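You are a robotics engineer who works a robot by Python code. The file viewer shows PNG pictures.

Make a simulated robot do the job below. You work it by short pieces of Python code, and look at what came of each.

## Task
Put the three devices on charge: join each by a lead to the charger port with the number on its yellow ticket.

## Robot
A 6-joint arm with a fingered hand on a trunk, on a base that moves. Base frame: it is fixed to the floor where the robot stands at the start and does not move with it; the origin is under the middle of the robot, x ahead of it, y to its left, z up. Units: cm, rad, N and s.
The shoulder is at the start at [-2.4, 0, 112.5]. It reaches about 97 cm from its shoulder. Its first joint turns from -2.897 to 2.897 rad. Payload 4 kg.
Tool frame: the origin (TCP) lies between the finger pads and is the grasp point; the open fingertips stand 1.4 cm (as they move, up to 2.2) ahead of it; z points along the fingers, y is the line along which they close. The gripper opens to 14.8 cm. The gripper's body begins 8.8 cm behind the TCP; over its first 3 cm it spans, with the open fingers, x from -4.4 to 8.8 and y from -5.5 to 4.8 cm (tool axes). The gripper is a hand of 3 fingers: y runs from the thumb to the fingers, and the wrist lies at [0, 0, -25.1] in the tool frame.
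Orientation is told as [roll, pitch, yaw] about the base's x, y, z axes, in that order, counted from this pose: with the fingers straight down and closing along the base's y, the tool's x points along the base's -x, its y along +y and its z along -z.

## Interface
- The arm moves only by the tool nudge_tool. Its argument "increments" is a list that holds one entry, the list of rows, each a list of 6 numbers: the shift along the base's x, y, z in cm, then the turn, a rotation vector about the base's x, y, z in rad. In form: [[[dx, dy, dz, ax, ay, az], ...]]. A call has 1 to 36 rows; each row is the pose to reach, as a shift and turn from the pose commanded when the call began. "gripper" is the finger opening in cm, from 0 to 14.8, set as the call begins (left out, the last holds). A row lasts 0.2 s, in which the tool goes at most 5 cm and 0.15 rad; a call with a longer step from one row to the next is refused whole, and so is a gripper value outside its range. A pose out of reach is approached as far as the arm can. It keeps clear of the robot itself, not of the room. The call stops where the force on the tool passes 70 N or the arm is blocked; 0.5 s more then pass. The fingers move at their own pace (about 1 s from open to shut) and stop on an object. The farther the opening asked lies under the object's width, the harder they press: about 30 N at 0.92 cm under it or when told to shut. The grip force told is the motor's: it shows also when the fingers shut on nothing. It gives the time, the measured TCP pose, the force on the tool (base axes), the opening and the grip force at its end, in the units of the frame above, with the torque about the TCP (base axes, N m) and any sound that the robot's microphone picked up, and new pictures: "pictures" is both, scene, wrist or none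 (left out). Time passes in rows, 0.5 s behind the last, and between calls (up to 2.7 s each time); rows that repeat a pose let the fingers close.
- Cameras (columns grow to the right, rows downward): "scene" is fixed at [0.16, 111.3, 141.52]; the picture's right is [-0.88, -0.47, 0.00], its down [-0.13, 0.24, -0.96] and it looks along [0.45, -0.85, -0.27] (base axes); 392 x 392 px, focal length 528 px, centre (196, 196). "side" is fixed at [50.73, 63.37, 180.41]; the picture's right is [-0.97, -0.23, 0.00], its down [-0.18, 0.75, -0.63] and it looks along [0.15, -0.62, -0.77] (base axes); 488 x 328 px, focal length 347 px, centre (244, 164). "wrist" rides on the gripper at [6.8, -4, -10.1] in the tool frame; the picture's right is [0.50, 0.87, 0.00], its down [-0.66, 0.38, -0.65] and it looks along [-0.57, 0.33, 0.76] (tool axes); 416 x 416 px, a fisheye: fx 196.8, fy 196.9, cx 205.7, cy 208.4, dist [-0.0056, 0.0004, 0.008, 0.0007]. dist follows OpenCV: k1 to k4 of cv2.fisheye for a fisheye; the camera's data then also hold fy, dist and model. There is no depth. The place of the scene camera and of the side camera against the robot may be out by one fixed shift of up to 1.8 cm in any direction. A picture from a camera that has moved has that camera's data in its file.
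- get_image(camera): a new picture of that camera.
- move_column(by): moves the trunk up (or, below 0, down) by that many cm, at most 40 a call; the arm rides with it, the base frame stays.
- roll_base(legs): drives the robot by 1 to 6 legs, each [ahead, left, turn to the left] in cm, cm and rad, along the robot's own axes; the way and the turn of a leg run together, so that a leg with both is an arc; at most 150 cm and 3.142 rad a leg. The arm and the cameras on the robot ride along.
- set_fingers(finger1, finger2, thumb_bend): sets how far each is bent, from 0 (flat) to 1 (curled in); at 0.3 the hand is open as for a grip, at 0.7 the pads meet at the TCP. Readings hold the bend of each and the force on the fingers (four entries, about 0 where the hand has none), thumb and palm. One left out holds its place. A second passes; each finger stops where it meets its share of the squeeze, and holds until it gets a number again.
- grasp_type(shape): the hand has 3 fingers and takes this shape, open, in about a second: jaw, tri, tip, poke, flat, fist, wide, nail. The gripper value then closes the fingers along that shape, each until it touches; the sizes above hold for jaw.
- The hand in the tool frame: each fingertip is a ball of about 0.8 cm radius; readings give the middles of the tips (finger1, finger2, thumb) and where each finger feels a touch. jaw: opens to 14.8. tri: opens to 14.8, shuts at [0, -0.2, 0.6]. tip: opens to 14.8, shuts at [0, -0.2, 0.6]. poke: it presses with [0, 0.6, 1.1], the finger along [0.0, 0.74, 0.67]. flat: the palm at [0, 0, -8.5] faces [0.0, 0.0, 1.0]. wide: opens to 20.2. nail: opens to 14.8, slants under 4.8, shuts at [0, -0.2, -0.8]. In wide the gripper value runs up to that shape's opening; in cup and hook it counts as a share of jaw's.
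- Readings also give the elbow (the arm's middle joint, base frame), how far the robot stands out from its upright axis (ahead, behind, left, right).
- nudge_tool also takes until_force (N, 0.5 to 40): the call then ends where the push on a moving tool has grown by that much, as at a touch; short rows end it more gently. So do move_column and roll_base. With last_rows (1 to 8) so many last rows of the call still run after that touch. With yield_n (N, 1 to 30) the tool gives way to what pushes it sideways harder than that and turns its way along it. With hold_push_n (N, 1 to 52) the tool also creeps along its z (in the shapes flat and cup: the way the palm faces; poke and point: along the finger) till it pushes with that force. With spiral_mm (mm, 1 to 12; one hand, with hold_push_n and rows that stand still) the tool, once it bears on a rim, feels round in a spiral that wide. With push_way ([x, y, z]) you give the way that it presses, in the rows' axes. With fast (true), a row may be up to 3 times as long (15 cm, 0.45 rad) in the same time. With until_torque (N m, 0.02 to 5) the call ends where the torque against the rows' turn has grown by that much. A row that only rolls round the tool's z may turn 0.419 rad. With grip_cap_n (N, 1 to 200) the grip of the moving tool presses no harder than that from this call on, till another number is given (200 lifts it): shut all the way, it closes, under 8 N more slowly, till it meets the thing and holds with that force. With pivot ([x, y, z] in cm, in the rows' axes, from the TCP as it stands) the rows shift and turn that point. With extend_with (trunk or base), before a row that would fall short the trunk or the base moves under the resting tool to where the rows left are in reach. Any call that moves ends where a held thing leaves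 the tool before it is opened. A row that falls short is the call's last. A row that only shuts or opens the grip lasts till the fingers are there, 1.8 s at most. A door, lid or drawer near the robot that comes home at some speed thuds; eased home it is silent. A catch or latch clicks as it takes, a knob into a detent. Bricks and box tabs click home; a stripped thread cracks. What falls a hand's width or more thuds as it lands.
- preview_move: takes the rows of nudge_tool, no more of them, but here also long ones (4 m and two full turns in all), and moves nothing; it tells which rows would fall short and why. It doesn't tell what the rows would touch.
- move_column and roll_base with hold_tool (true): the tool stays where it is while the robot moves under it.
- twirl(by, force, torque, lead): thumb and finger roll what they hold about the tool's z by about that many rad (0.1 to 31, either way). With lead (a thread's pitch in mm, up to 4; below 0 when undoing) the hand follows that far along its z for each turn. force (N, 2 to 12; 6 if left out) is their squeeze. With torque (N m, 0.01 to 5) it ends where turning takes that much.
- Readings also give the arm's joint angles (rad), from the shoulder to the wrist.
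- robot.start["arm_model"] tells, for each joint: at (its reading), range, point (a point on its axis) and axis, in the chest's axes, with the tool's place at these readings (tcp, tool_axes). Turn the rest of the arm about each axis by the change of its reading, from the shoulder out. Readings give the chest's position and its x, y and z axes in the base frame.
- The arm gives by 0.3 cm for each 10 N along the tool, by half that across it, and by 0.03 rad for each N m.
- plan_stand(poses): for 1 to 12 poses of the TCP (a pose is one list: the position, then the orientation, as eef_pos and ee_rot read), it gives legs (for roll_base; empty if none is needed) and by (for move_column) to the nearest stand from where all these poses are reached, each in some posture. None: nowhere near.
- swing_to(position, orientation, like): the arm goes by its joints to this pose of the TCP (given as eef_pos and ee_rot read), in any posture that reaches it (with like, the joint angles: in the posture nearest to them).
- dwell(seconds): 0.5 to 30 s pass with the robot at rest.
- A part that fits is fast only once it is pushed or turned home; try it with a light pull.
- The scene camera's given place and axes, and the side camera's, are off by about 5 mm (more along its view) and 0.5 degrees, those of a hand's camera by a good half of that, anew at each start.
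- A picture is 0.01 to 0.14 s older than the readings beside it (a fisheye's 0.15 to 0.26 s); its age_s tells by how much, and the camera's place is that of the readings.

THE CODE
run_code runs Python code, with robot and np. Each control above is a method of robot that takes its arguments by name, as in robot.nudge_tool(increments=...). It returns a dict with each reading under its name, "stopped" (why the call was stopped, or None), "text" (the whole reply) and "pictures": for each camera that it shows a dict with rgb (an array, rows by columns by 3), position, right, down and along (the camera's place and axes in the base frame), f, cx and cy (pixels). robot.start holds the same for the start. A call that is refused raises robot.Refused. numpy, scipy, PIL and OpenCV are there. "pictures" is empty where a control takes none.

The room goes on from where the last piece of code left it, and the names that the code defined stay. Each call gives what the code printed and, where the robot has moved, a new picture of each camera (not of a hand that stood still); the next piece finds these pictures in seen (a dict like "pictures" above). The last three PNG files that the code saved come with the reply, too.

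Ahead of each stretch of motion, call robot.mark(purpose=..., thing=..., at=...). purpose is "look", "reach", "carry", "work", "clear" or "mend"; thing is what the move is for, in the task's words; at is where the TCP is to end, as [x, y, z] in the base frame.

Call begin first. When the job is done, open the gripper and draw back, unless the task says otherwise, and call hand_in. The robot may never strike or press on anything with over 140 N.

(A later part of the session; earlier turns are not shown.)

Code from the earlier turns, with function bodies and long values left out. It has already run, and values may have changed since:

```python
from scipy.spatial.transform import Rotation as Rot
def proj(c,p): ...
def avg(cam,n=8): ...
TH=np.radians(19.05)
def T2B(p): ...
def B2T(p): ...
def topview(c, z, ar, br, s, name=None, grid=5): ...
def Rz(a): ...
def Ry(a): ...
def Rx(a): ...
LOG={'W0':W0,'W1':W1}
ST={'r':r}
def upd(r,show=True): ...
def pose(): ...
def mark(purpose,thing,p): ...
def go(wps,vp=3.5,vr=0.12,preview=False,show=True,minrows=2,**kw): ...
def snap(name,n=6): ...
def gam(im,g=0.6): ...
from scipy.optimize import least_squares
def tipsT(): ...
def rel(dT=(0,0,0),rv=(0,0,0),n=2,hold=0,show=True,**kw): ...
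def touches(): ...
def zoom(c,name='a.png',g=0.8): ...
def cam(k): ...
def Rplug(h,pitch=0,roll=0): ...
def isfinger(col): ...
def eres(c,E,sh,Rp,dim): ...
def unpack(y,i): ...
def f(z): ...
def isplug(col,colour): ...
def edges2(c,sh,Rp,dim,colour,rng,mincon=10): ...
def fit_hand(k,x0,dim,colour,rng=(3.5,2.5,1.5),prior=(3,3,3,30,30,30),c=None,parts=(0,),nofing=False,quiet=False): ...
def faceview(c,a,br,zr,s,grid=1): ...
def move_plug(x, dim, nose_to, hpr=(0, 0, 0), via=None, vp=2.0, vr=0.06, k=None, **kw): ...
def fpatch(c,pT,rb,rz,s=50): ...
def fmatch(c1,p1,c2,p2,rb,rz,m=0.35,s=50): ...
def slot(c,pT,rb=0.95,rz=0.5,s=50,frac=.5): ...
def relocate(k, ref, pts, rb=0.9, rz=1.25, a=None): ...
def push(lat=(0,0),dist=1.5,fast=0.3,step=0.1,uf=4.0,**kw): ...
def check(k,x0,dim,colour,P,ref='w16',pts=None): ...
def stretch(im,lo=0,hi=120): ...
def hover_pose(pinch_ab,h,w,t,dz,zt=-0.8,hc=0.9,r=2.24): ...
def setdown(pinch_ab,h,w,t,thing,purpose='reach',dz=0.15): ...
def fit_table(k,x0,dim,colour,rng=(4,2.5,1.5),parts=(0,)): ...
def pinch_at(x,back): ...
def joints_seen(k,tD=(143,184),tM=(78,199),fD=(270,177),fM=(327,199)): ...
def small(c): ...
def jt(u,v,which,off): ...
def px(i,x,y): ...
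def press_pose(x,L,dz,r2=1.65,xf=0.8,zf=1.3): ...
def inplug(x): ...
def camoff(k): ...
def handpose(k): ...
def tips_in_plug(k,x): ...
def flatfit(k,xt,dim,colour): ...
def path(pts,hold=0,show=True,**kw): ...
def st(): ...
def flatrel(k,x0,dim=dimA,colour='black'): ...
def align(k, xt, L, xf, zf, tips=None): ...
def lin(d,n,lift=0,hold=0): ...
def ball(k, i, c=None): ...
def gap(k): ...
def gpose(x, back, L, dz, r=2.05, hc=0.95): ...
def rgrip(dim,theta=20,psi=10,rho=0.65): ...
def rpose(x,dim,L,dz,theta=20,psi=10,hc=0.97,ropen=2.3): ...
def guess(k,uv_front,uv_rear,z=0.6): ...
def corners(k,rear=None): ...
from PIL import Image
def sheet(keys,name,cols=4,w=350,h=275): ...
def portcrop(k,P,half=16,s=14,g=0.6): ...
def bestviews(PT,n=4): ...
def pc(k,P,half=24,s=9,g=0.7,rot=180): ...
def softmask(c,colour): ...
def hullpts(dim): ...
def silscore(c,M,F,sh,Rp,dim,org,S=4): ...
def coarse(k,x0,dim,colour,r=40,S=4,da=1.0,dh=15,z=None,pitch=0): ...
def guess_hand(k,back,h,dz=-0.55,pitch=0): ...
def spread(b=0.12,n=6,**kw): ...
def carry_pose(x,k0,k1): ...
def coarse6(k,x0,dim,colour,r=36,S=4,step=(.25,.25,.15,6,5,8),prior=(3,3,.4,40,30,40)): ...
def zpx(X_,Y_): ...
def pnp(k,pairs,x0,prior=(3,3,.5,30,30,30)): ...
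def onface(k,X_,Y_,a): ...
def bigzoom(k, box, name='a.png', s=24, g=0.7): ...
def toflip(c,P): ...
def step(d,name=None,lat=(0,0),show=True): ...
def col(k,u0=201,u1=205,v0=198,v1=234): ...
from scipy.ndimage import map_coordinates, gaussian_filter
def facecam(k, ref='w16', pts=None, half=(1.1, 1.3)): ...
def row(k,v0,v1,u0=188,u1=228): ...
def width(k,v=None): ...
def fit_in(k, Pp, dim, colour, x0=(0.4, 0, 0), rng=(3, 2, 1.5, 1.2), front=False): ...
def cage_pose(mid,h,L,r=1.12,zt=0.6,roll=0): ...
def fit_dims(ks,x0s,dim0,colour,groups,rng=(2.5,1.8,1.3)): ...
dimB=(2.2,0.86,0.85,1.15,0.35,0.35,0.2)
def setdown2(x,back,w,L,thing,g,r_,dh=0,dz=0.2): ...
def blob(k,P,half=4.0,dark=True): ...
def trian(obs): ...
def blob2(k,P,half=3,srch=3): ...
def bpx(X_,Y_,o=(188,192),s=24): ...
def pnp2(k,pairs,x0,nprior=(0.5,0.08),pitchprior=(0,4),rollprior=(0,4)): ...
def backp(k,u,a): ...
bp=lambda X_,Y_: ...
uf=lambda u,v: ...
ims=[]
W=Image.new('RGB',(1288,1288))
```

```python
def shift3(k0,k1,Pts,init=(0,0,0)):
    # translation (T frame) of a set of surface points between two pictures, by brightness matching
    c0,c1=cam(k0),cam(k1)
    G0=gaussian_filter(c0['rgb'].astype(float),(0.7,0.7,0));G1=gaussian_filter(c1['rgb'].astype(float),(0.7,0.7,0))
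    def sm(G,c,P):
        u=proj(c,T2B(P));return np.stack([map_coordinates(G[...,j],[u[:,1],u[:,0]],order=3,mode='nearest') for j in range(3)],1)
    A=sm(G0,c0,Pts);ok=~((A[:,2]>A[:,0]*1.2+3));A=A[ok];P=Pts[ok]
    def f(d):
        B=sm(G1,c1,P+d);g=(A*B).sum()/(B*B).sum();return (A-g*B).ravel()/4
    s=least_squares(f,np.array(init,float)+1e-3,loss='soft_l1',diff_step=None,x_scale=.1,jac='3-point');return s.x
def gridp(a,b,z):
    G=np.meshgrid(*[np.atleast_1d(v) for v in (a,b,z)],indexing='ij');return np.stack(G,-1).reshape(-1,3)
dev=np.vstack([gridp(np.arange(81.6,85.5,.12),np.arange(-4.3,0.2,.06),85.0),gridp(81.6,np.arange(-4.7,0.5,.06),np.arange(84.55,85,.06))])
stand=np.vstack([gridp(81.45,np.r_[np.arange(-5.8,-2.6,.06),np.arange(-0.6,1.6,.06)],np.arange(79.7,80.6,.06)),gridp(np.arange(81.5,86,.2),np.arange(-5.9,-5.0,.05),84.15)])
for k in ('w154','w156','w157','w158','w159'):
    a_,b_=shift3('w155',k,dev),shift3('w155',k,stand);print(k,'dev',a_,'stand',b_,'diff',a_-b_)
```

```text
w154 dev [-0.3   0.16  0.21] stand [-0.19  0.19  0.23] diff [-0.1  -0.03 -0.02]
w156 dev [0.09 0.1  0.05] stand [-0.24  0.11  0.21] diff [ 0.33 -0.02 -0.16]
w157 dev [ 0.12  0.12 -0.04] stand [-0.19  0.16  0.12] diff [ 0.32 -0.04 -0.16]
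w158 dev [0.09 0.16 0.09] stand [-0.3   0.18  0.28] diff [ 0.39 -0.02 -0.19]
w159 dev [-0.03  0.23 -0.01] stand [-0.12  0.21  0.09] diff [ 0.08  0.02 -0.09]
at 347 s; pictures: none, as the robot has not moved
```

```python
def twist_rows(axis_pt,seq):
    # seq: (forward cm, roll deg, yaw deg, pitch deg) about a point on the plug's nose
    p,R=pose();o=T2B(axis_pt);rows=[]
    for d,ro,ya,pi in seq:
        dR=Rz(TH)@Rz(np.radians(ya))@Ry(-np.radians(pi))@Rx(np.radians(ro))@Rz(-TH)
        rows.append(np.r_[o+dR@(p-o)+T2B([d,0,0])-p,Rot.from_matrix(dR).as_rotvec()].round(5).tolist())
    return rows
p0_=pose()[0];mark('work','black lead, barrel plug into device 1',p0_+T2B([0.7,0,0]))
rows=twist_rows([81.7,-2.1,84.17],[(0.3,0,0,0),(0.5,0,0,0),(0.55,4,0,0),(0.6,7,0,0),(0.62,2,0,0),(0.65,-3,0,0),(0.68,-7,0,0),(0.72,-3,0,0),(0.75,0,0,0),(0.75,0,0,0)])
r=upd(robot.nudge_tool(increments=[rows]));print(tipsT(),touches(),[l for l in r['text'].split('\n') if 'heard' in l])
c=snap('w160',8);bigzoom('w160',(188,180,232,240),'b.png',s=20)
for k in ('w157','w160'):print(col(k,210,212,196,240),B2T(cam(k)['position']))
```

```text
t 348.8 stop None TCP_T [80.48 -2.33 84.22] rot [0.249, -0.401, -0.121] F_T [-2.93  0.7   1.  ] tq [0.03, -0.02, -0.01]
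   bend [0.72, 0.41, 0.63] ff [4.7, 0.1, 0.1, 0.1, 4.3, 0.0] tips [[0.97, 0.82, -0.68], [-5.32, 3.05, 0.76], [-0.03, -1.21, -0.68]] gf 4.6 q [-0.216, 0.419, 0.0, 1.527, -0.161, 0.52, -0.853]
    {'touch': [[0.72, 0.29, -0.2], None, [0.44, -0.57, -0.21]], "joints allow a turn about the tool's z of": [3.84, -2.094]}
[[79.65 -1.23 84.63]
 [86.25 -1.65 86.31]
 [79.79 -3.49 84.56]] [[79.89, -1.79, 84.18], None, [79.82, -2.69, 84.11]] []
[74 68 67 66 57 45 44 54 70 77 62 41 31 32 30 29 28 28 28 27 26 26 26 26 27 26 22 29 31 29 28 28 27 28 28 29 28 39 40 32 28 30 32 34] [68.61 -3.62 89.19]
[83 76 69 61 57 54 50 43 24 38 54 66 73 68 41 24 25 25 26 26 27 26 24 24 23 24 24 25 26 25 27 32 35 34 31 27 28 29 29 28 30 33 34 35] [68.98 -3.61 89.18]
at 349 s; pictures: scene, wrist, side, b.png
```

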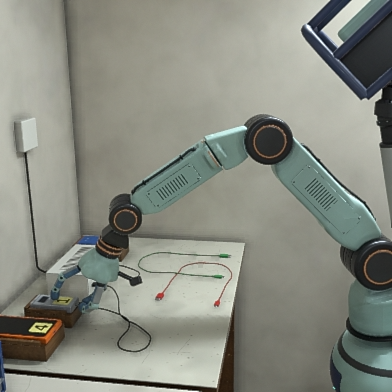

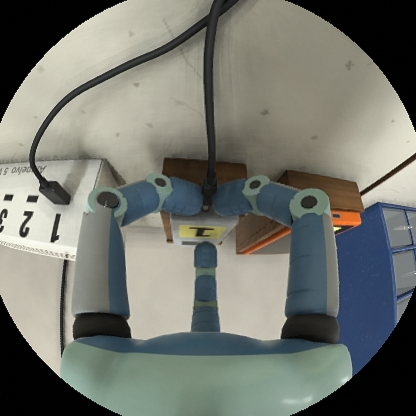

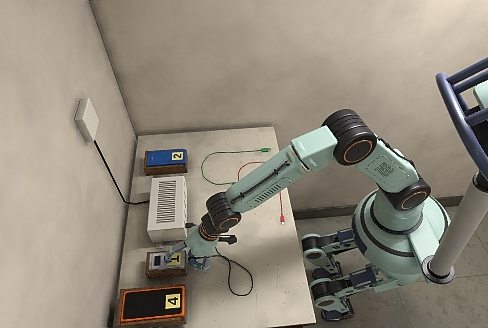

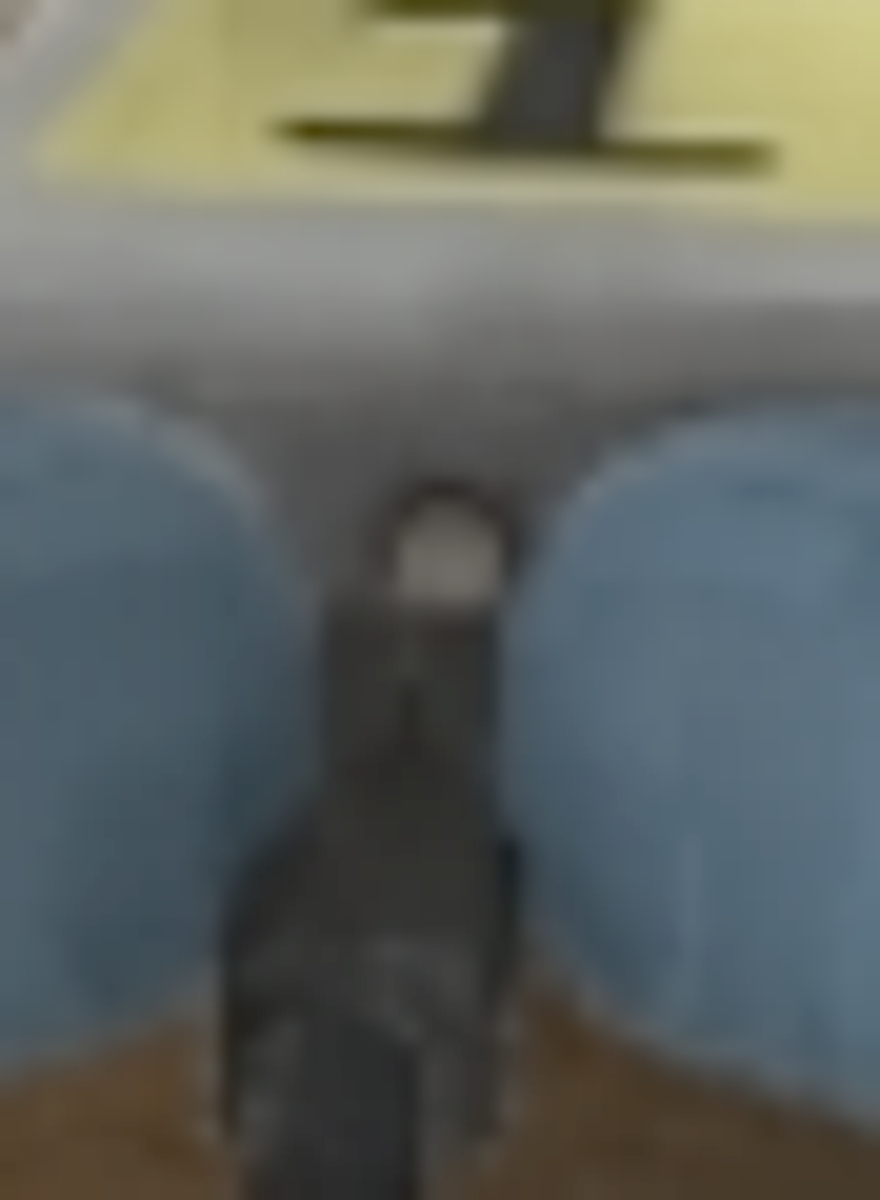

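```python
st()
```

```text
   dist 2.26 r [1.27 6.13 1.21] n0 [-0.25 -0.53  0.48] n2 [0.47 0.64 0.47]
at 349 s; pictures: none, as the robot has not moved
```

```python
c=snap('w161',6)
print(ST['r']['text'])
Image.fromarray(np.ascontiguousarray(c['rgb'][::-1,::-1])).resize((1248,1248),Image.BICUBIC).save('a.png')
zoom(c,'b.png')
s=avg('side',4); Image.fromarray(s['rgb']).resize((1464,984),Image.BICUBIC).save('c.png')
print(tipsT(),touches())
```

```text
t: 348.8
eef_pos: [76.83, 24.06, 84.22]
ee_rot: [0.249, -0.401, -0.121]
contact_force: [-3.0, -0.3, 1.0]
wrist_torque: [0.03, -0.02, -0.01]
gripper_width: 0.65
gripper_force: 4.6
shape: fingers
bend: [0.72, 0.41, 0.63]
finger forces: [4.7, 0.1, 0.1, 0.1, 4.3, 0.0]
fingertips: [[0.97, 0.82, -0.68], [-5.32, 3.05, 0.76], [-0.03, -1.21, -0.68]]
touch: [[0.72, 0.29, -0.2], -, [0.44, -0.57, -0.21]]
joint angles: [-0.216, 0.419, 0.0, 1.527, -0.161, 0.52, -0.853]
elbow: [40.64, 2.58, 122.57]
joints allow a turn about the tool's z of: [3.84, -2.094]
trunk travel left (down, up): [-9.7, 22.0]
robot x, y, heading: [21.29, -8.08, 0.327]
stands out: [69.7, 31.8, 34.8, 26.0]
chest position: [15.49, -10.02, 95.18]
chest axes: [[0.9245, 0.3136, -0.2168], [-0.3212, 0.947, 0.0], [0.2053, 0.0696, 0.9762]]
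[[79.65 -1.23 84.63]
 [86.25 -1.65 86.31]
 [79.79 -3.49 84.56]] [[79.89, -1.79, 84.18], None, [79.82, -2.69, 84.11]]
at 349 s; pictures: a.png, b.png, c.png
```

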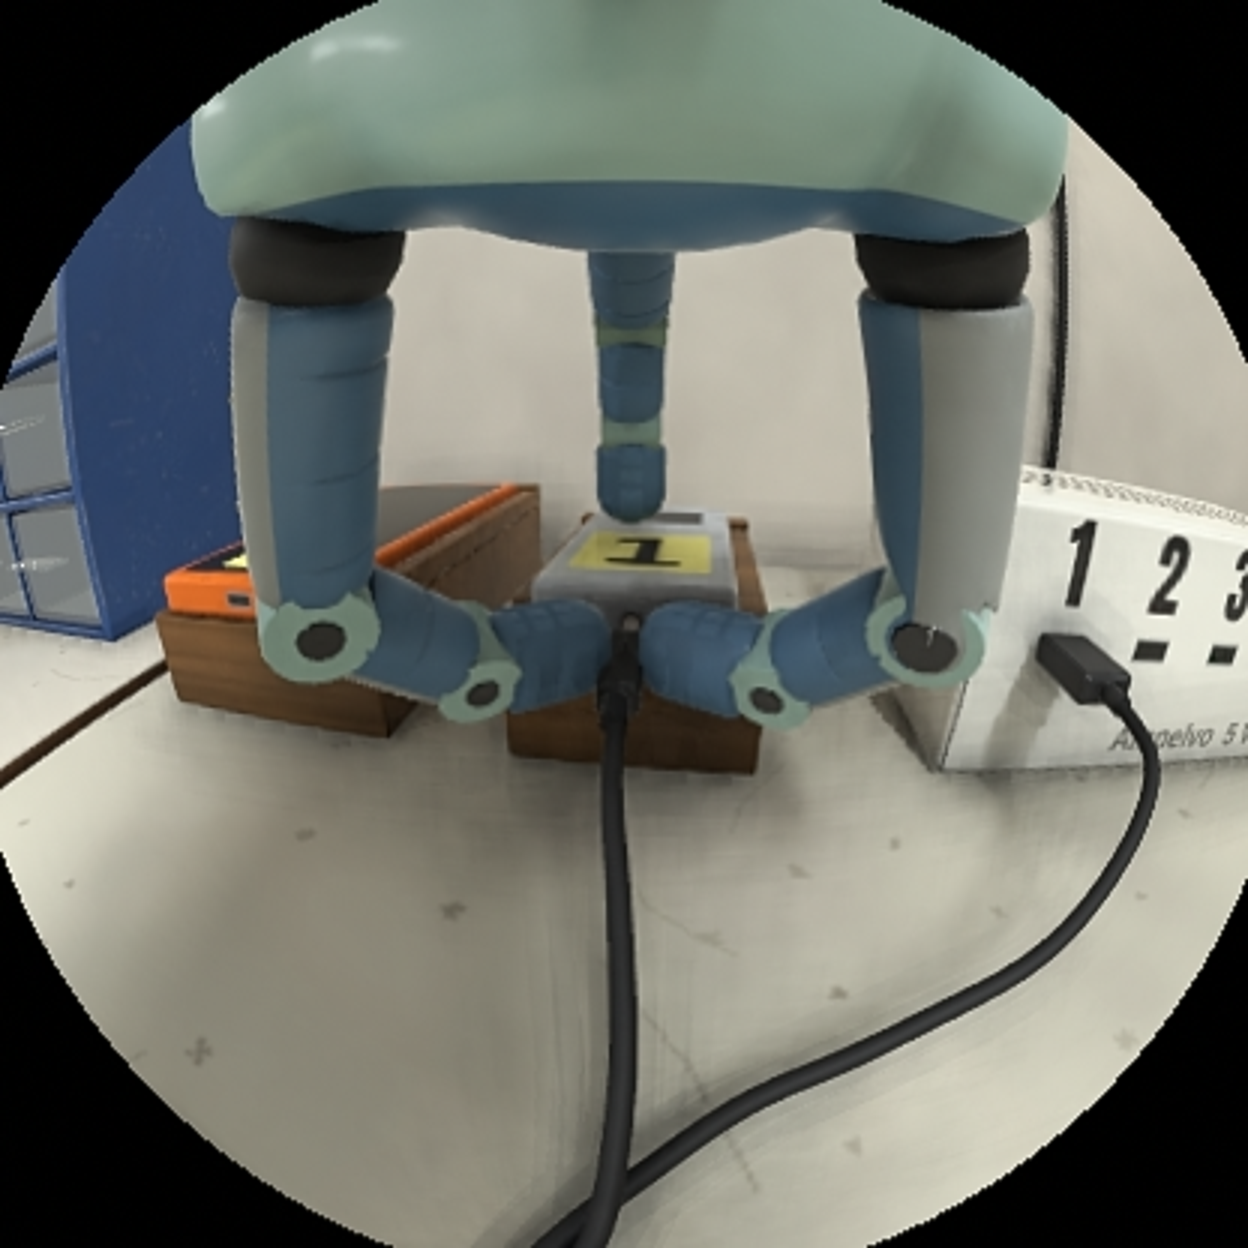

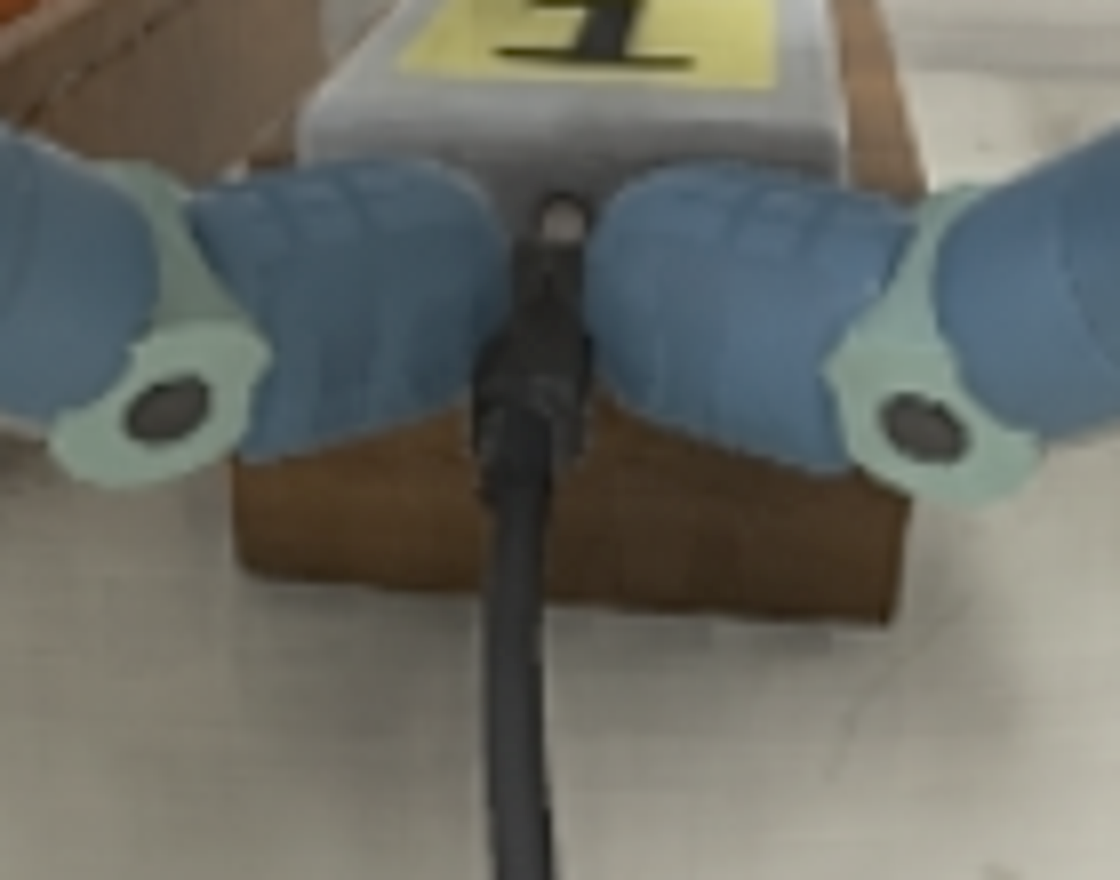

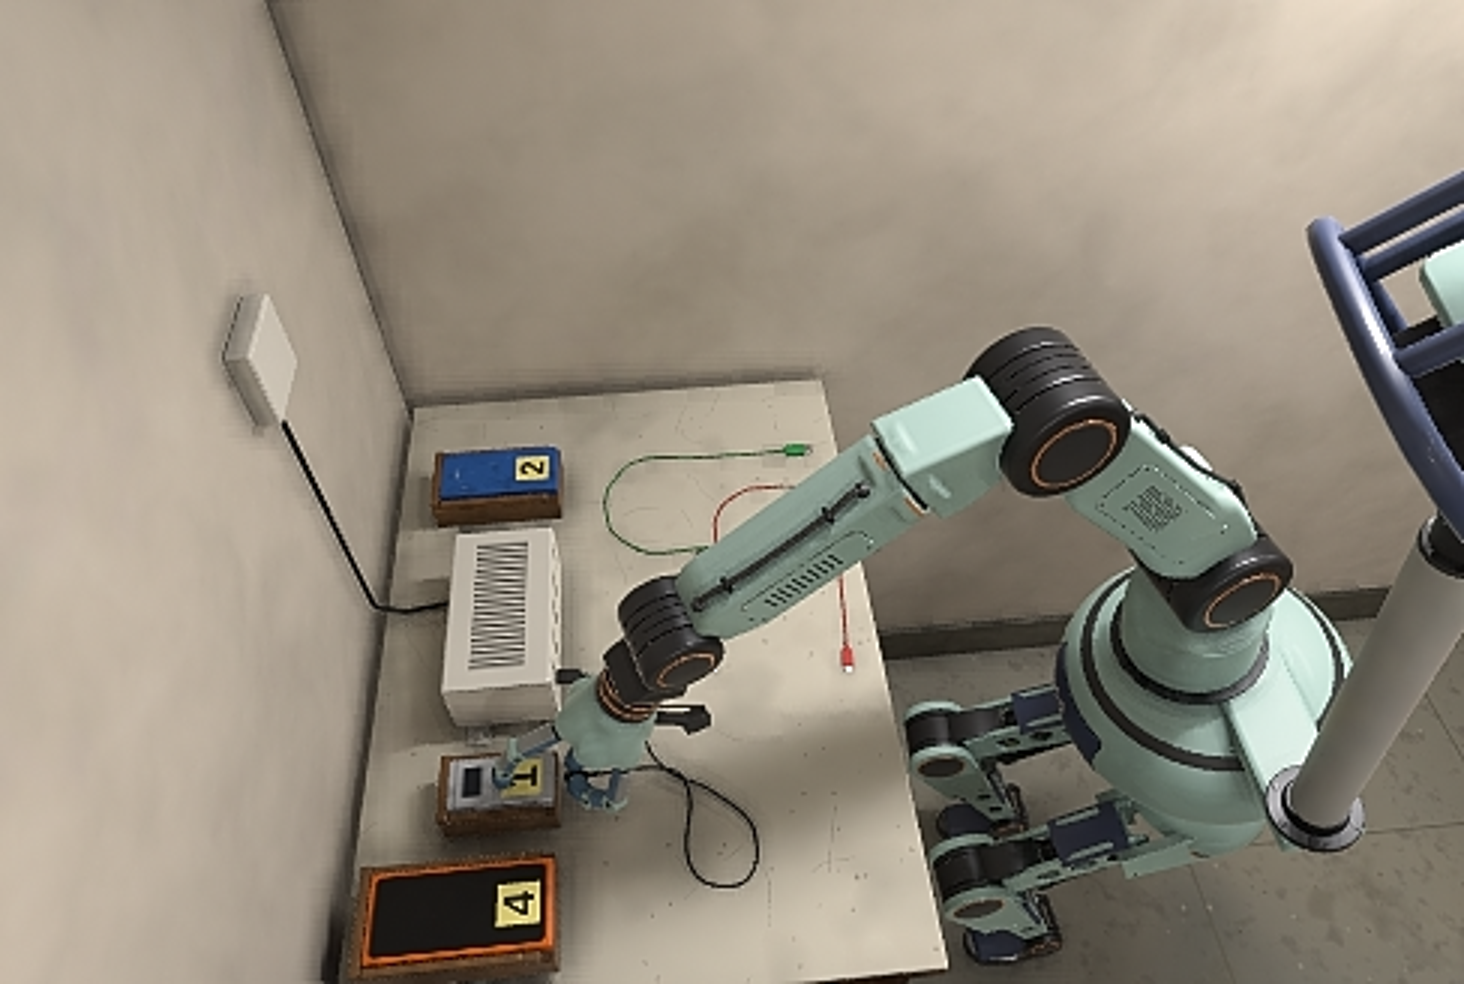

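```python
p,R=pose()
mark('work','black lead, barrel plug into device 1',p+T2B([0.8,0,0]))
r=rel((0.02,0,0),n=2,hold=1,grip_cap_n=13)
st();print(tipsT(),touches())
c=snap('w162',6);zoom(c,'a.png')
```

```text
t 349.6 stop None TCP_T [80.49 -2.34 84.26] rot [0.248, -0.403, -0.121] F_T [-3.48 -0.28  0.9 ] tq [-0.01, 0.02, -0.01]
   bend [0.72, 0.37, 0.63] ff [4.5, 0.1, 0.1, 0.0, 4.3, 0.0] tips [[0.97, 0.82, -0.68], [-5.91, 3.4, 0.88], [0.03, -1.09, -0.84]] gf 4.7 q [-0.216, 0.419, 0.0, 1.525, -0.157, 0.522, -0.857]
    {'touch': [[0.8, 0.17, -0.12], None, [0.42, -0.68, -0.22]], "joints allow a turn about the tool's z of": [3.84, -2.094]}
   dist 2.13 r [1.27 6.82 1.09] n0 [-0.17 -0.65  0.56] n2 [0.39 0.41 0.62]
[[79.66 -1.24 84.67]
 [86.93 -1.57 86.56]
 [79.72 -3.37 84.75]] [[79.84, -1.87, 84.09], None, [79.82, -2.8, 84.14]]
at 350 s; pictures: scene, wrist, side, a.png
```

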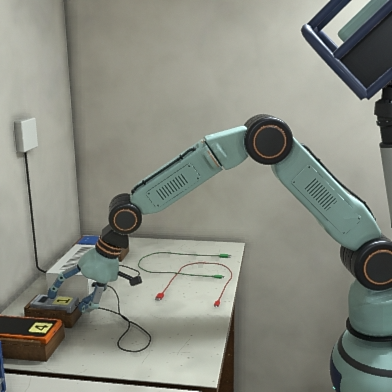

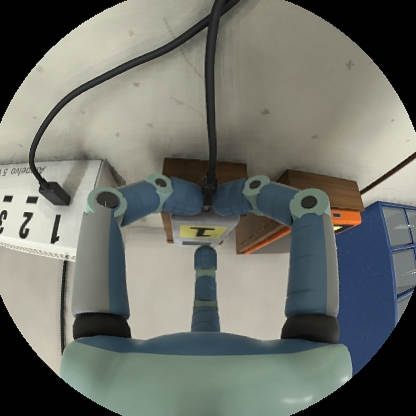

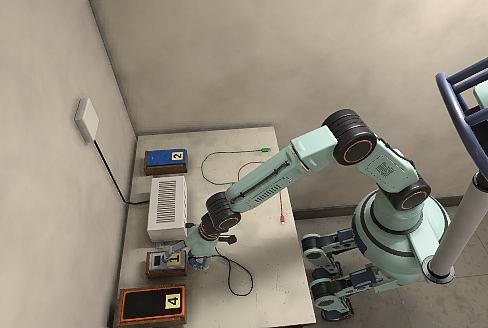

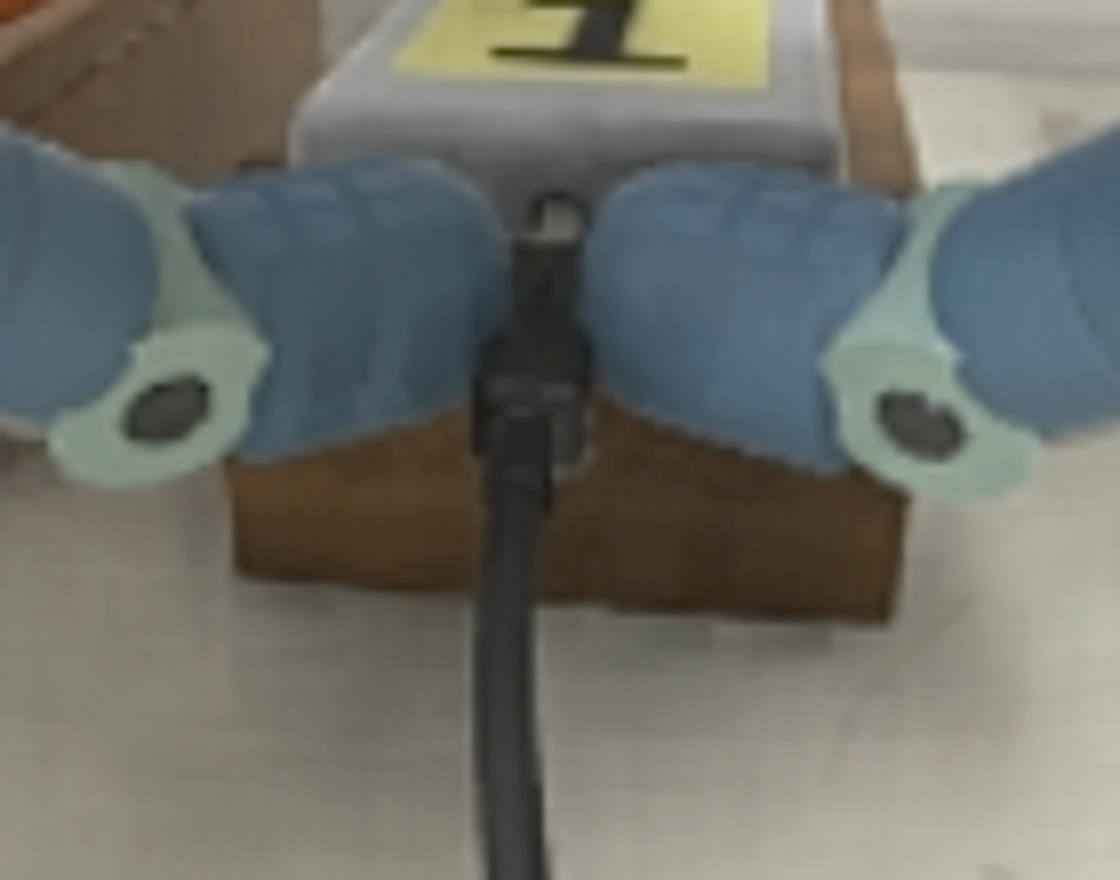

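```python
p,R=pose()
mark('work','black lead, barrel plug into device 1',p)
r=upd(robot.set_fingers(finger1=0.45,thumb_bend=0.45))
print(r['text'])
st();print(tipsT(),touches())
c=snap('w163',6);zoom(c,'a.png')
```

```text
t 350.9 stop None TCP_T [80.61 -2.15 84.32] rot [0.248, -0.403, -0.121] F_T [-0.38  0.13  0.4 ] tq [0.0, 0.0, 0.0]
   bend [0.55, 0.31, 0.45] ff [0.0, 0.0, 0.1, 0.1, 0.0, 0.0] tips [[3.28, 1.93, 0.01], [-7.02, 4.01, 0.6], [-0.01, -5.02, 0.42]] gf 0.1 q [-0.218, 0.421, 0.0, 1.522, -0.159, 0.522, -0.853]
    {'mean force': [-0.46, 0.0, -0.01]}
t: 350.9
eef_pos: [76.9, 24.28, 84.32]
ee_rot: [0.248, -0.403, -0.121]
contact_force: [-0.4, 0.0, 0.4]
mean force: [-0.46, 0.0, -0.01]
wrist_torque: [0.0, 0.0, 0.0]
gripper_width: 6.16
gripper_force: 0.1
shape: fingers
bend: [0.55, 0.31, 0.45]
finger forces: [0.0, 0.0, 0.1, 0.1, 0.0, 0.0]
fingertips: [[3.28, 1.93, 0.01], [-7.02, 4.01, 0.6], [-0.01, -5.02, 0.42]]
joint angles: [-0.218, 0.421, 0.0, 1.522, -0.159, 0.522, -0.853]
elbow: [40.44, 3.14, 122.55]
trunk travel left (down, up): [-9.7, 22.0]
robot x, y, heading: [21.29, -8.08, 0.327]
stands out: [71.7, 31.7, 34.8, 26.0]
chest position: [15.52, -10.01, 95.19]
chest axes: [[0.9245, 0.3135, -0.2171], [-0.3211, 0.947, 0.0], [0.2056, 0.0697, 0.9762]]
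   dist 7.70 r [3.81 8.08 5.02]
[[78.56  0.94 83.46]
 [88.04 -1.28 87.44]
 [79.11 -6.72 82.82]] []
at 351 s; pictures: scene, wrist, side, a.png
```

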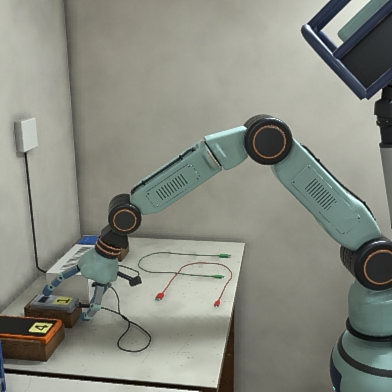

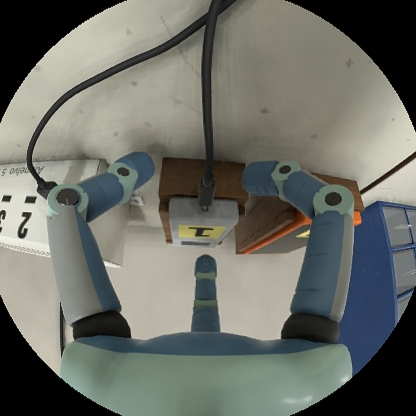

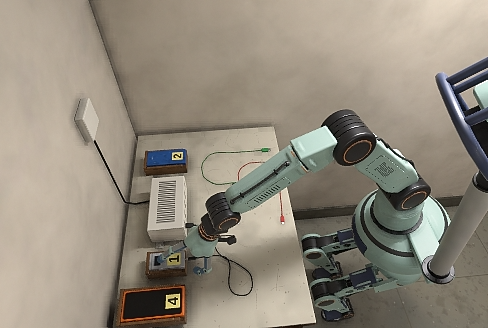

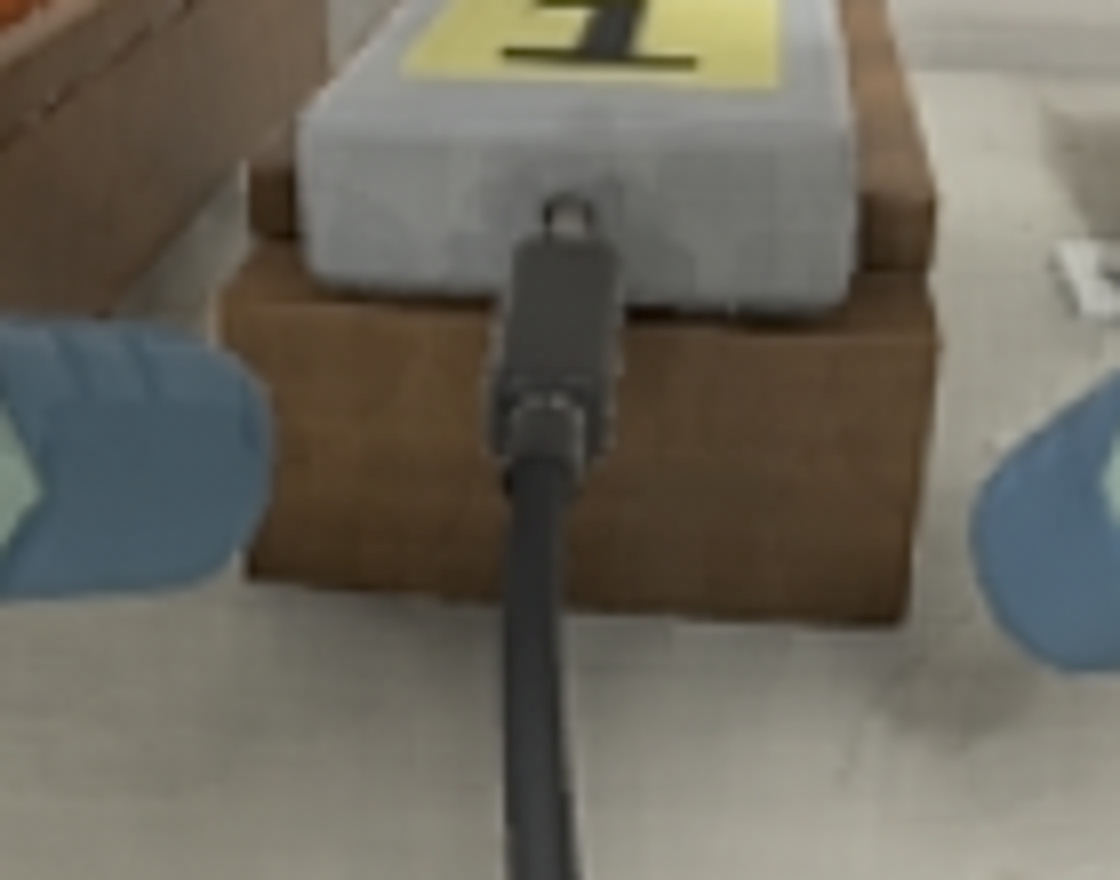

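```python
c=cam('w163')
for a in (81.57,81.7,81.87,82.0):
    print(a, B2T(backp(c,zpx(569,222),'a',a)) if False else None)
x,im,nose=fit_hand('w163',[80.9,-2.1,84.12,3,3,0],dimB,'black',prior=(1,1,1,10,10,10))
im.save('a.png')
bigzoom('w163',(192,196,228,248),'b.png',s=24)
```

```text
81.57 None
81.7 None
81.87 None
82.0 None
w163 shoulder [81.03 -2.12 84.04] h,pitch,roll [ 0.79 23.16 -1.66] sd [0.25 0.03 0.1  0.83 4.09 2.73] nose [82.09 -2.11 84.49] rms 1.43 62
at 351 s; pictures: a.png, b.png
```

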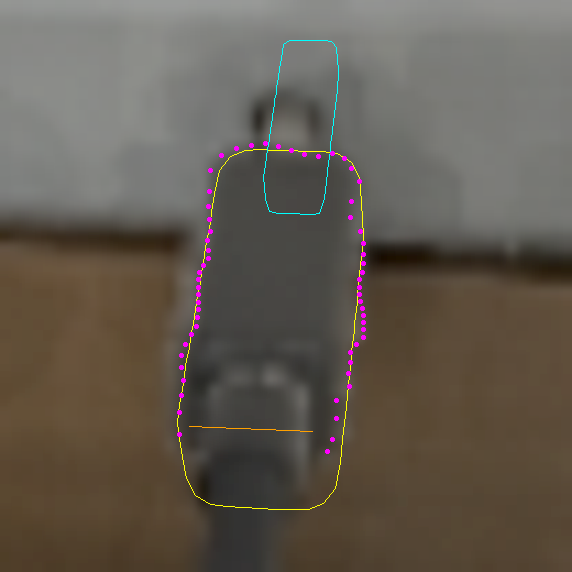

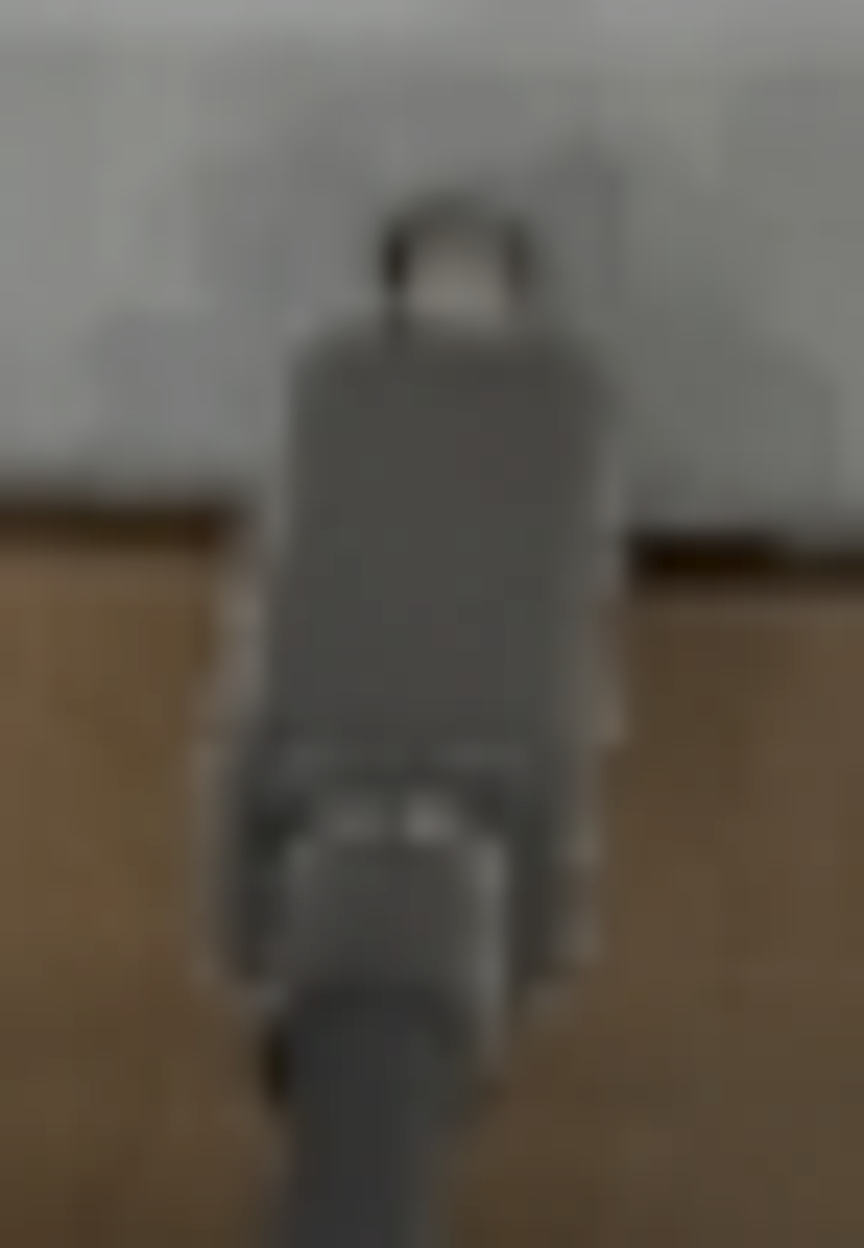

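```python
k='w163';c=cam(k);o=(192,196)
for a in (81.57,81.7,81.87,82.0):print(backp(k,bpx(457,265,o),a))
L_,W_,H_=dimB[:3]
def fitB(k,sock,pairs,a,dim,x0=(0.9,0,5)):
    c=cam(k);P=backp(k,sock,a)
    Q=np.array([p[0] for p in pairs],float);U=np.array([p[1] for p in pairs])
    un=lambda x:(T2B(P)-Rplug(x[1],x[2])[:,0]*x[0],Rplug(x[1],x[2]))
    def f(x):
        sh,Rp=un(x);return (proj(c,sh+Q@Rp.T)-U).ravel()
    s=least_squares(f,np.array(x0,float),x_scale=[.1,2,2]);sh,Rp=un(s.x)
    print('a',a,'P',P,'gap,h,pitch',s.x,'res',s.fun.round(1),'rear',B2T(sh-Rp[:,0]*dim[0]));return s.x
pairs=[((0,0,H_/2),bpx(455,335,o)),((-L_,0,H_/2),bpx(410,755,o)),((-L_,0,-H_/2),bpx(395,1010,o))]
for a in (81.57,81.87):fitB(k,bpx(457,265,o),pairs,a,dimB)
# width check
for P_,w in (((81.0,-2.1,84.5),320/24),((78.8,-2.1,84.3),350/24)):
    u=proj(c,T2B(np.array(P_)+[0,.43,0]))-proj(c,T2B(np.array(P_)-[0,.43,0]));print(np.linalg.norm(u),w)
```

```text
[81.57 -2.   84.24]
[81.7  -1.99 84.19]
[81.87 -1.97 84.12]
[82.   -1.95 84.07]
a 81.57 P [81.57 -2.   84.24] gap,h,pitch [1.15 4.93 3.48] res [ 0.6  1.2  0.3  0.9 -0.4 -1.6] rear [78.24 -2.29 84.04]
a 81.87 P [81.87 -1.97 84.12] gap,h,pitch [1.16 4.88 4.12] res [ 0.6  1.   0.3  0.7 -0.4 -1.3] rear [78.53 -2.25 83.88]
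12.90857715776673 13.333333333333334
15.103273955282276 14.583333333333334
at 351 s; pictures: none, as the robot has not moved
```

```python
a=topview(cam('w163'),85.0,(79,92),(-7,3),50,grid=1);b=topview(cam('w153'),85.0,(79,92),(-7,3),50,grid=1);d=topview(cam('w155'),85.0,(79,92),(-7,3),50,grid=1)
W=Image.new('RGB',(1500,650));W.paste(a,(0,0));W.paste(b,(500,0));W.paste(d,(1000,0));gam(W,0.8).save('a.png')
```

```text
at 351 s; pictures: a.png
```

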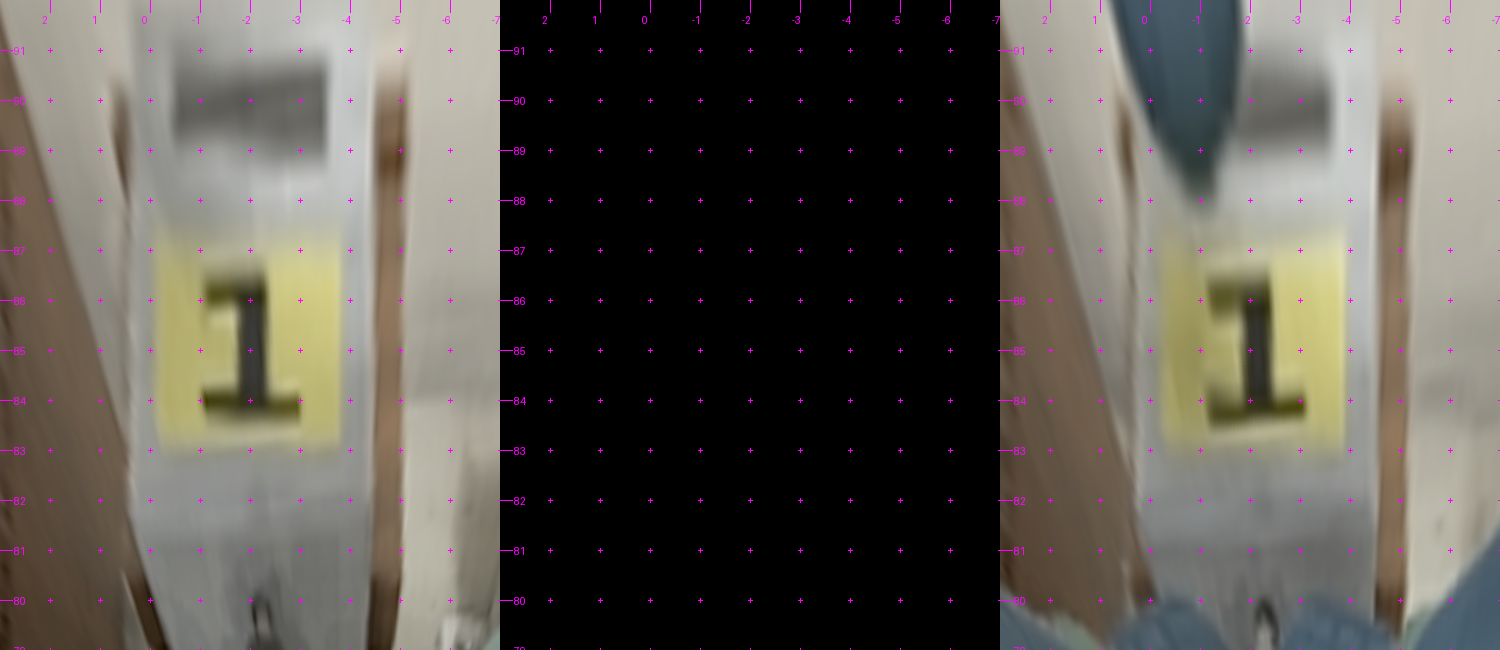

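```python
for i in range(132,150):
    k='w%d'%i
    if k in LOG and 'tips' in LOG[k]:
        t=LOG[k]['tips'];print(k,B2T(LOG[k]['tcp']).round(2),t[0],t[2],np.hypot(t[:,0],t[:,1]).round(2),np.linalg.norm(t[0]-t[2]).round(2))
pe,Rh=cage_pose([77.1,-2.25,83.98],0,28,r=1.15)
print(B2T(pe),B2T(pose()[0]))
```

```text
w132 [ 81.27 -13.21  83.95] [ 1.26  0.92 -0.95] [-0.03 -1.45 -0.92] [1.56 9.88 1.45] 2.7
w133 [ 81.13 -13.4   83.84] [ 1.28  0.84 -0.78] [-0.04 -1.34 -0.96] [1.53 9.88 1.34] 2.55
w134 [ 81.39 -13.3   83.9 ] [ 1.4   0.78 -0.94] [ 0.03 -1.48 -0.88] [1.6  9.88 1.48] 2.64
w135 [ 81.35 -13.32  83.89] [ 1.4   0.78 -0.94] [ 0.03 -1.48 -0.88] [1.6  9.88 1.48] 2.64
w136 [ 81.49 -13.33  83.84] [ 3.3   1.89 -0.09] [ 0.03 -5.12  0.25] [ 3.8  10.6   5.12] 7.74
w137 [ 77.58 -13.31  84.84] [1.26 0.61 0.67] [ 0.03 -1.42  0.62] [ 1.4  10.88  1.42] 2.37
w138 [ 77.94 -13.31  84.92] [1.05 0.68 0.55] [ 0.03 -1.42  0.62] [ 1.25 10.88  1.42] 2.34
w139 [ 78.23 -13.37  85.  ] [1.05 0.68 0.55] [ 0.02 -1.17  0.48] [ 1.25 10.88  1.17] 2.12
w140 [ 78.34 -13.4   85.01] [0.98 0.68 0.6 ] [-0.02 -1.07  0.67] [ 1.19 10.88  1.07] 2.02
w141 [ 78.55 -13.35  84.8 ] [1.   0.51 0.56] [ 0.01 -1.28  0.48] [ 1.12 10.88  1.28] 2.05
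w142 [ 78.7  -13.19  85.02] [1.07 0.99 0.7 ] [-0.03 -0.61  0.19] [ 1.46 10.88  0.61] 2.01
w143 [ 79.21 -13.31  84.95] [1.93 1.26 0.6 ] [ 0.03 -2.33  0.6 ] [ 2.3  10.88  2.33] 4.06
w144 [ 80.32 -13.45  85.26] [1.44 1.07 0.8 ] [ 0.01 -1.42  0.66] [ 1.79 10.88  1.42] 2.87
w145 [ 80.24 -13.43  85.23] [1.32 1.11 0.9 ] [ 0.   -1.25  0.62] [ 1.72 10.88  1.25] 2.72
w146 [ 80.19 -13.51  85.07] [1.32 1.11 0.9 ] [ 0.   -1.25  0.62] [ 1.72 10.88  1.25] 2.72
w147 [ 80.05 -13.58  85.04] [2.29 1.36 0.7 ] [ 0.   -2.71  0.51] [ 2.66 10.88  2.71] 4.67
w148 [ 72.44 -35.39  83.04] [ 1.87  1.12 -0.77] [ 0.02 -2.2  -0.76] [2.18 2.22 2.2 ] 3.8
w149 [ 72.96 -35.49  80.73] [ 1.6   0.88 -0.83] [ 0.08 -1.76 -0.81] [1.83 1.79 1.76] 3.05
[77.33 -2.25 84.78] [80.61 -2.15 84.32]
at 351 s; pictures: none, as the robot has not moved
```

```python
pe,Rh=cage_pose([77.05,-2.25,83.98],0,28,r=1.15)
mark('reach','black lead, barrel plug (regrip behind it)',pe)
r=go([(pe,Rh)],vp=1.2,vr=0.05,grip_cap_n=30)
r=upd(robot.set_fingers(finger1=0.675,thumb_bend=0.675))
st();print(tipsT(),touches())
c=snap('w164',6);zoom(c,'a.png')
```

```text
t 352.3 stop None TCP_T [77.09 -2.21 84.74] rot [0.263, -0.412, -0.251] F_T [-0.36 -1.04 -0.5 ] tq [0.05, -0.02, 0.01]
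   bend [0.45, 0.3, 0.42] ff [0.0, 0.0, 0.0, 0.1, 0.0, 0.0] tips [[4.74, 2.78, 0.63], [-7.11, 4.07, 0.59], [0.04, -5.36, 0.54]] gf 0.2 q [-0.258, 0.335, 0.0, 1.665, -0.353, 0.478, -0.532]
    {"joints allow a turn about the tool's z of": [3.491, -2.443]}
t 353.4 stop None TCP_T [77.11 -2.23 84.72] rot [0.261, -0.411, -0.248] F_T [0.67 0.09 0.1 ] tq [-0.03, 0.0, 0.01]
   bend [0.65, 0.3, 0.67] ff [0.0, 0.0, 0.0, 0.1, 0.0, 0.0] tips [[1.46, 0.86, 0.69], [-7.11, 4.07, 0.59], [-0.02, -1.36, 0.6]] gf 0.0 q [-0.258, 0.335, 0.0, 1.665, -0.351, 0.48, -0.534]
    {'mean force': [0.09, 0.0, -0.09]}
   dist 2.67 r [1.69 8.19 1.36]
[[76.69 -0.75 83.73]
 [84.64 -2.28 88.  ]
 [76.8  -3.41 83.87]] []
at 353 s; pictures: scene, wrist, side, a.png
```

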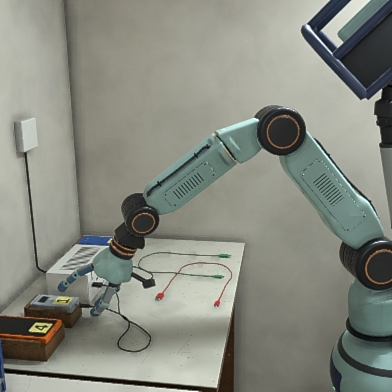

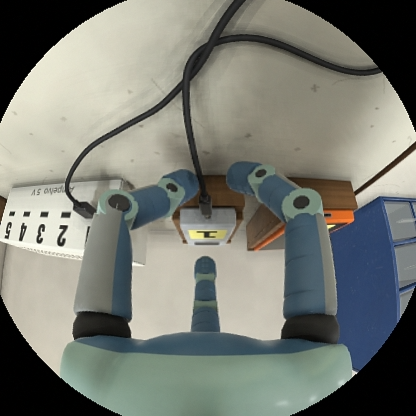

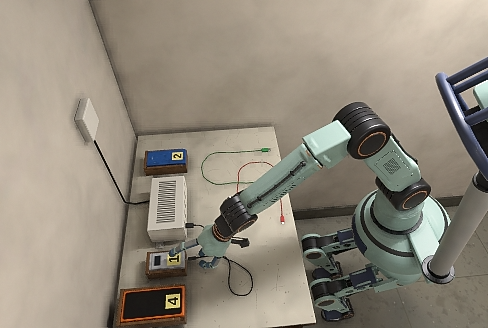

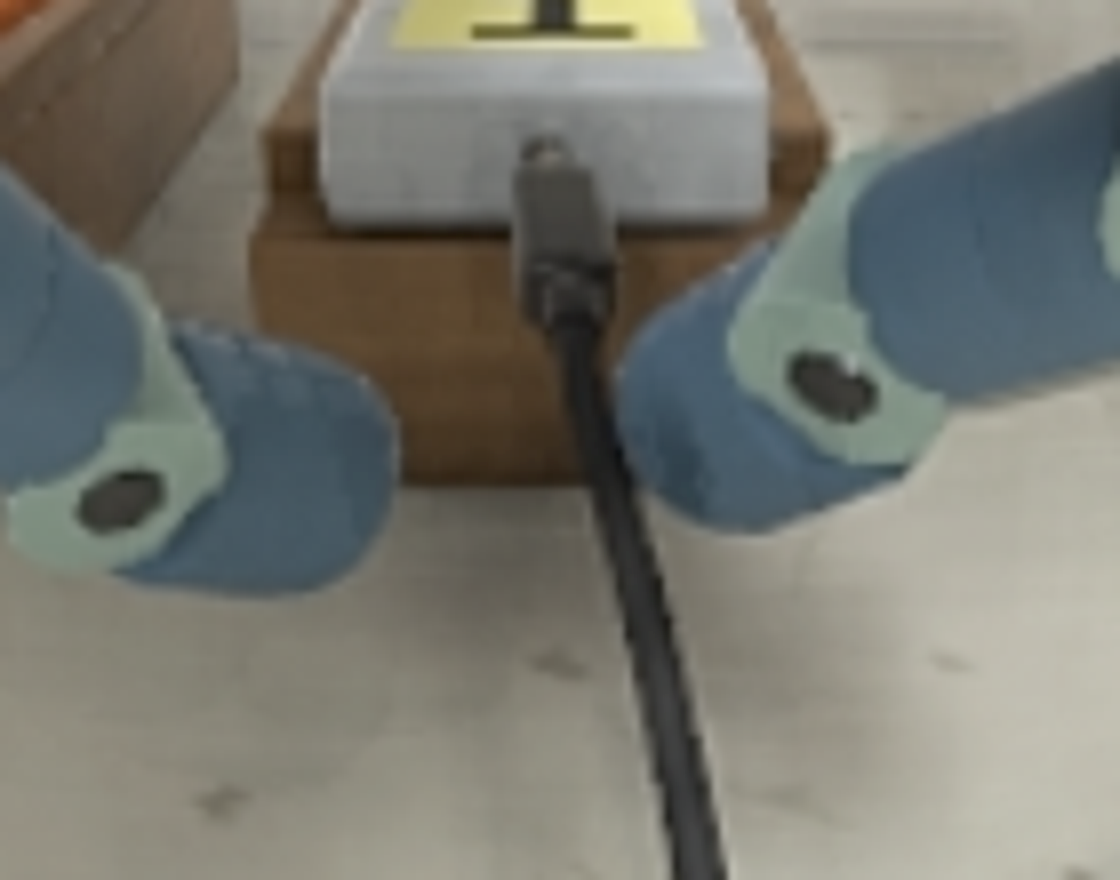

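```python
p,R=pose()
mark('work','black lead, barrel plug into device 1',p+T2B([1.9,0.25,0.3]))
r=step(0.3,'w165',lat=(0,0.1))
st();print(tipsT(),touches())
zoom(LOG['w165'],'a.png');bigzoom('w165',(188,184,232,236),'b.png',s=24)
```

```text
t 354.1 None TCP [77.52 -2.35 84.77] F [0.2  0.57 0.1 ] mean [0.2  0.57 0.1 ] ff [0.0, 0.0, 0.0, 0.0, 0.0, 0.0] [1.19, 0.73, 0.58] [0.0, -1.31, 0.61] []
   dist 2.36 r [1.4  8.19 1.31]
[[77.2  -1.12 83.95]
 [85.05 -2.41 88.04]
 [77.22 -3.48 83.92]] []
at 354 s; pictures: scene, wrist, side, a.png, b.png
```

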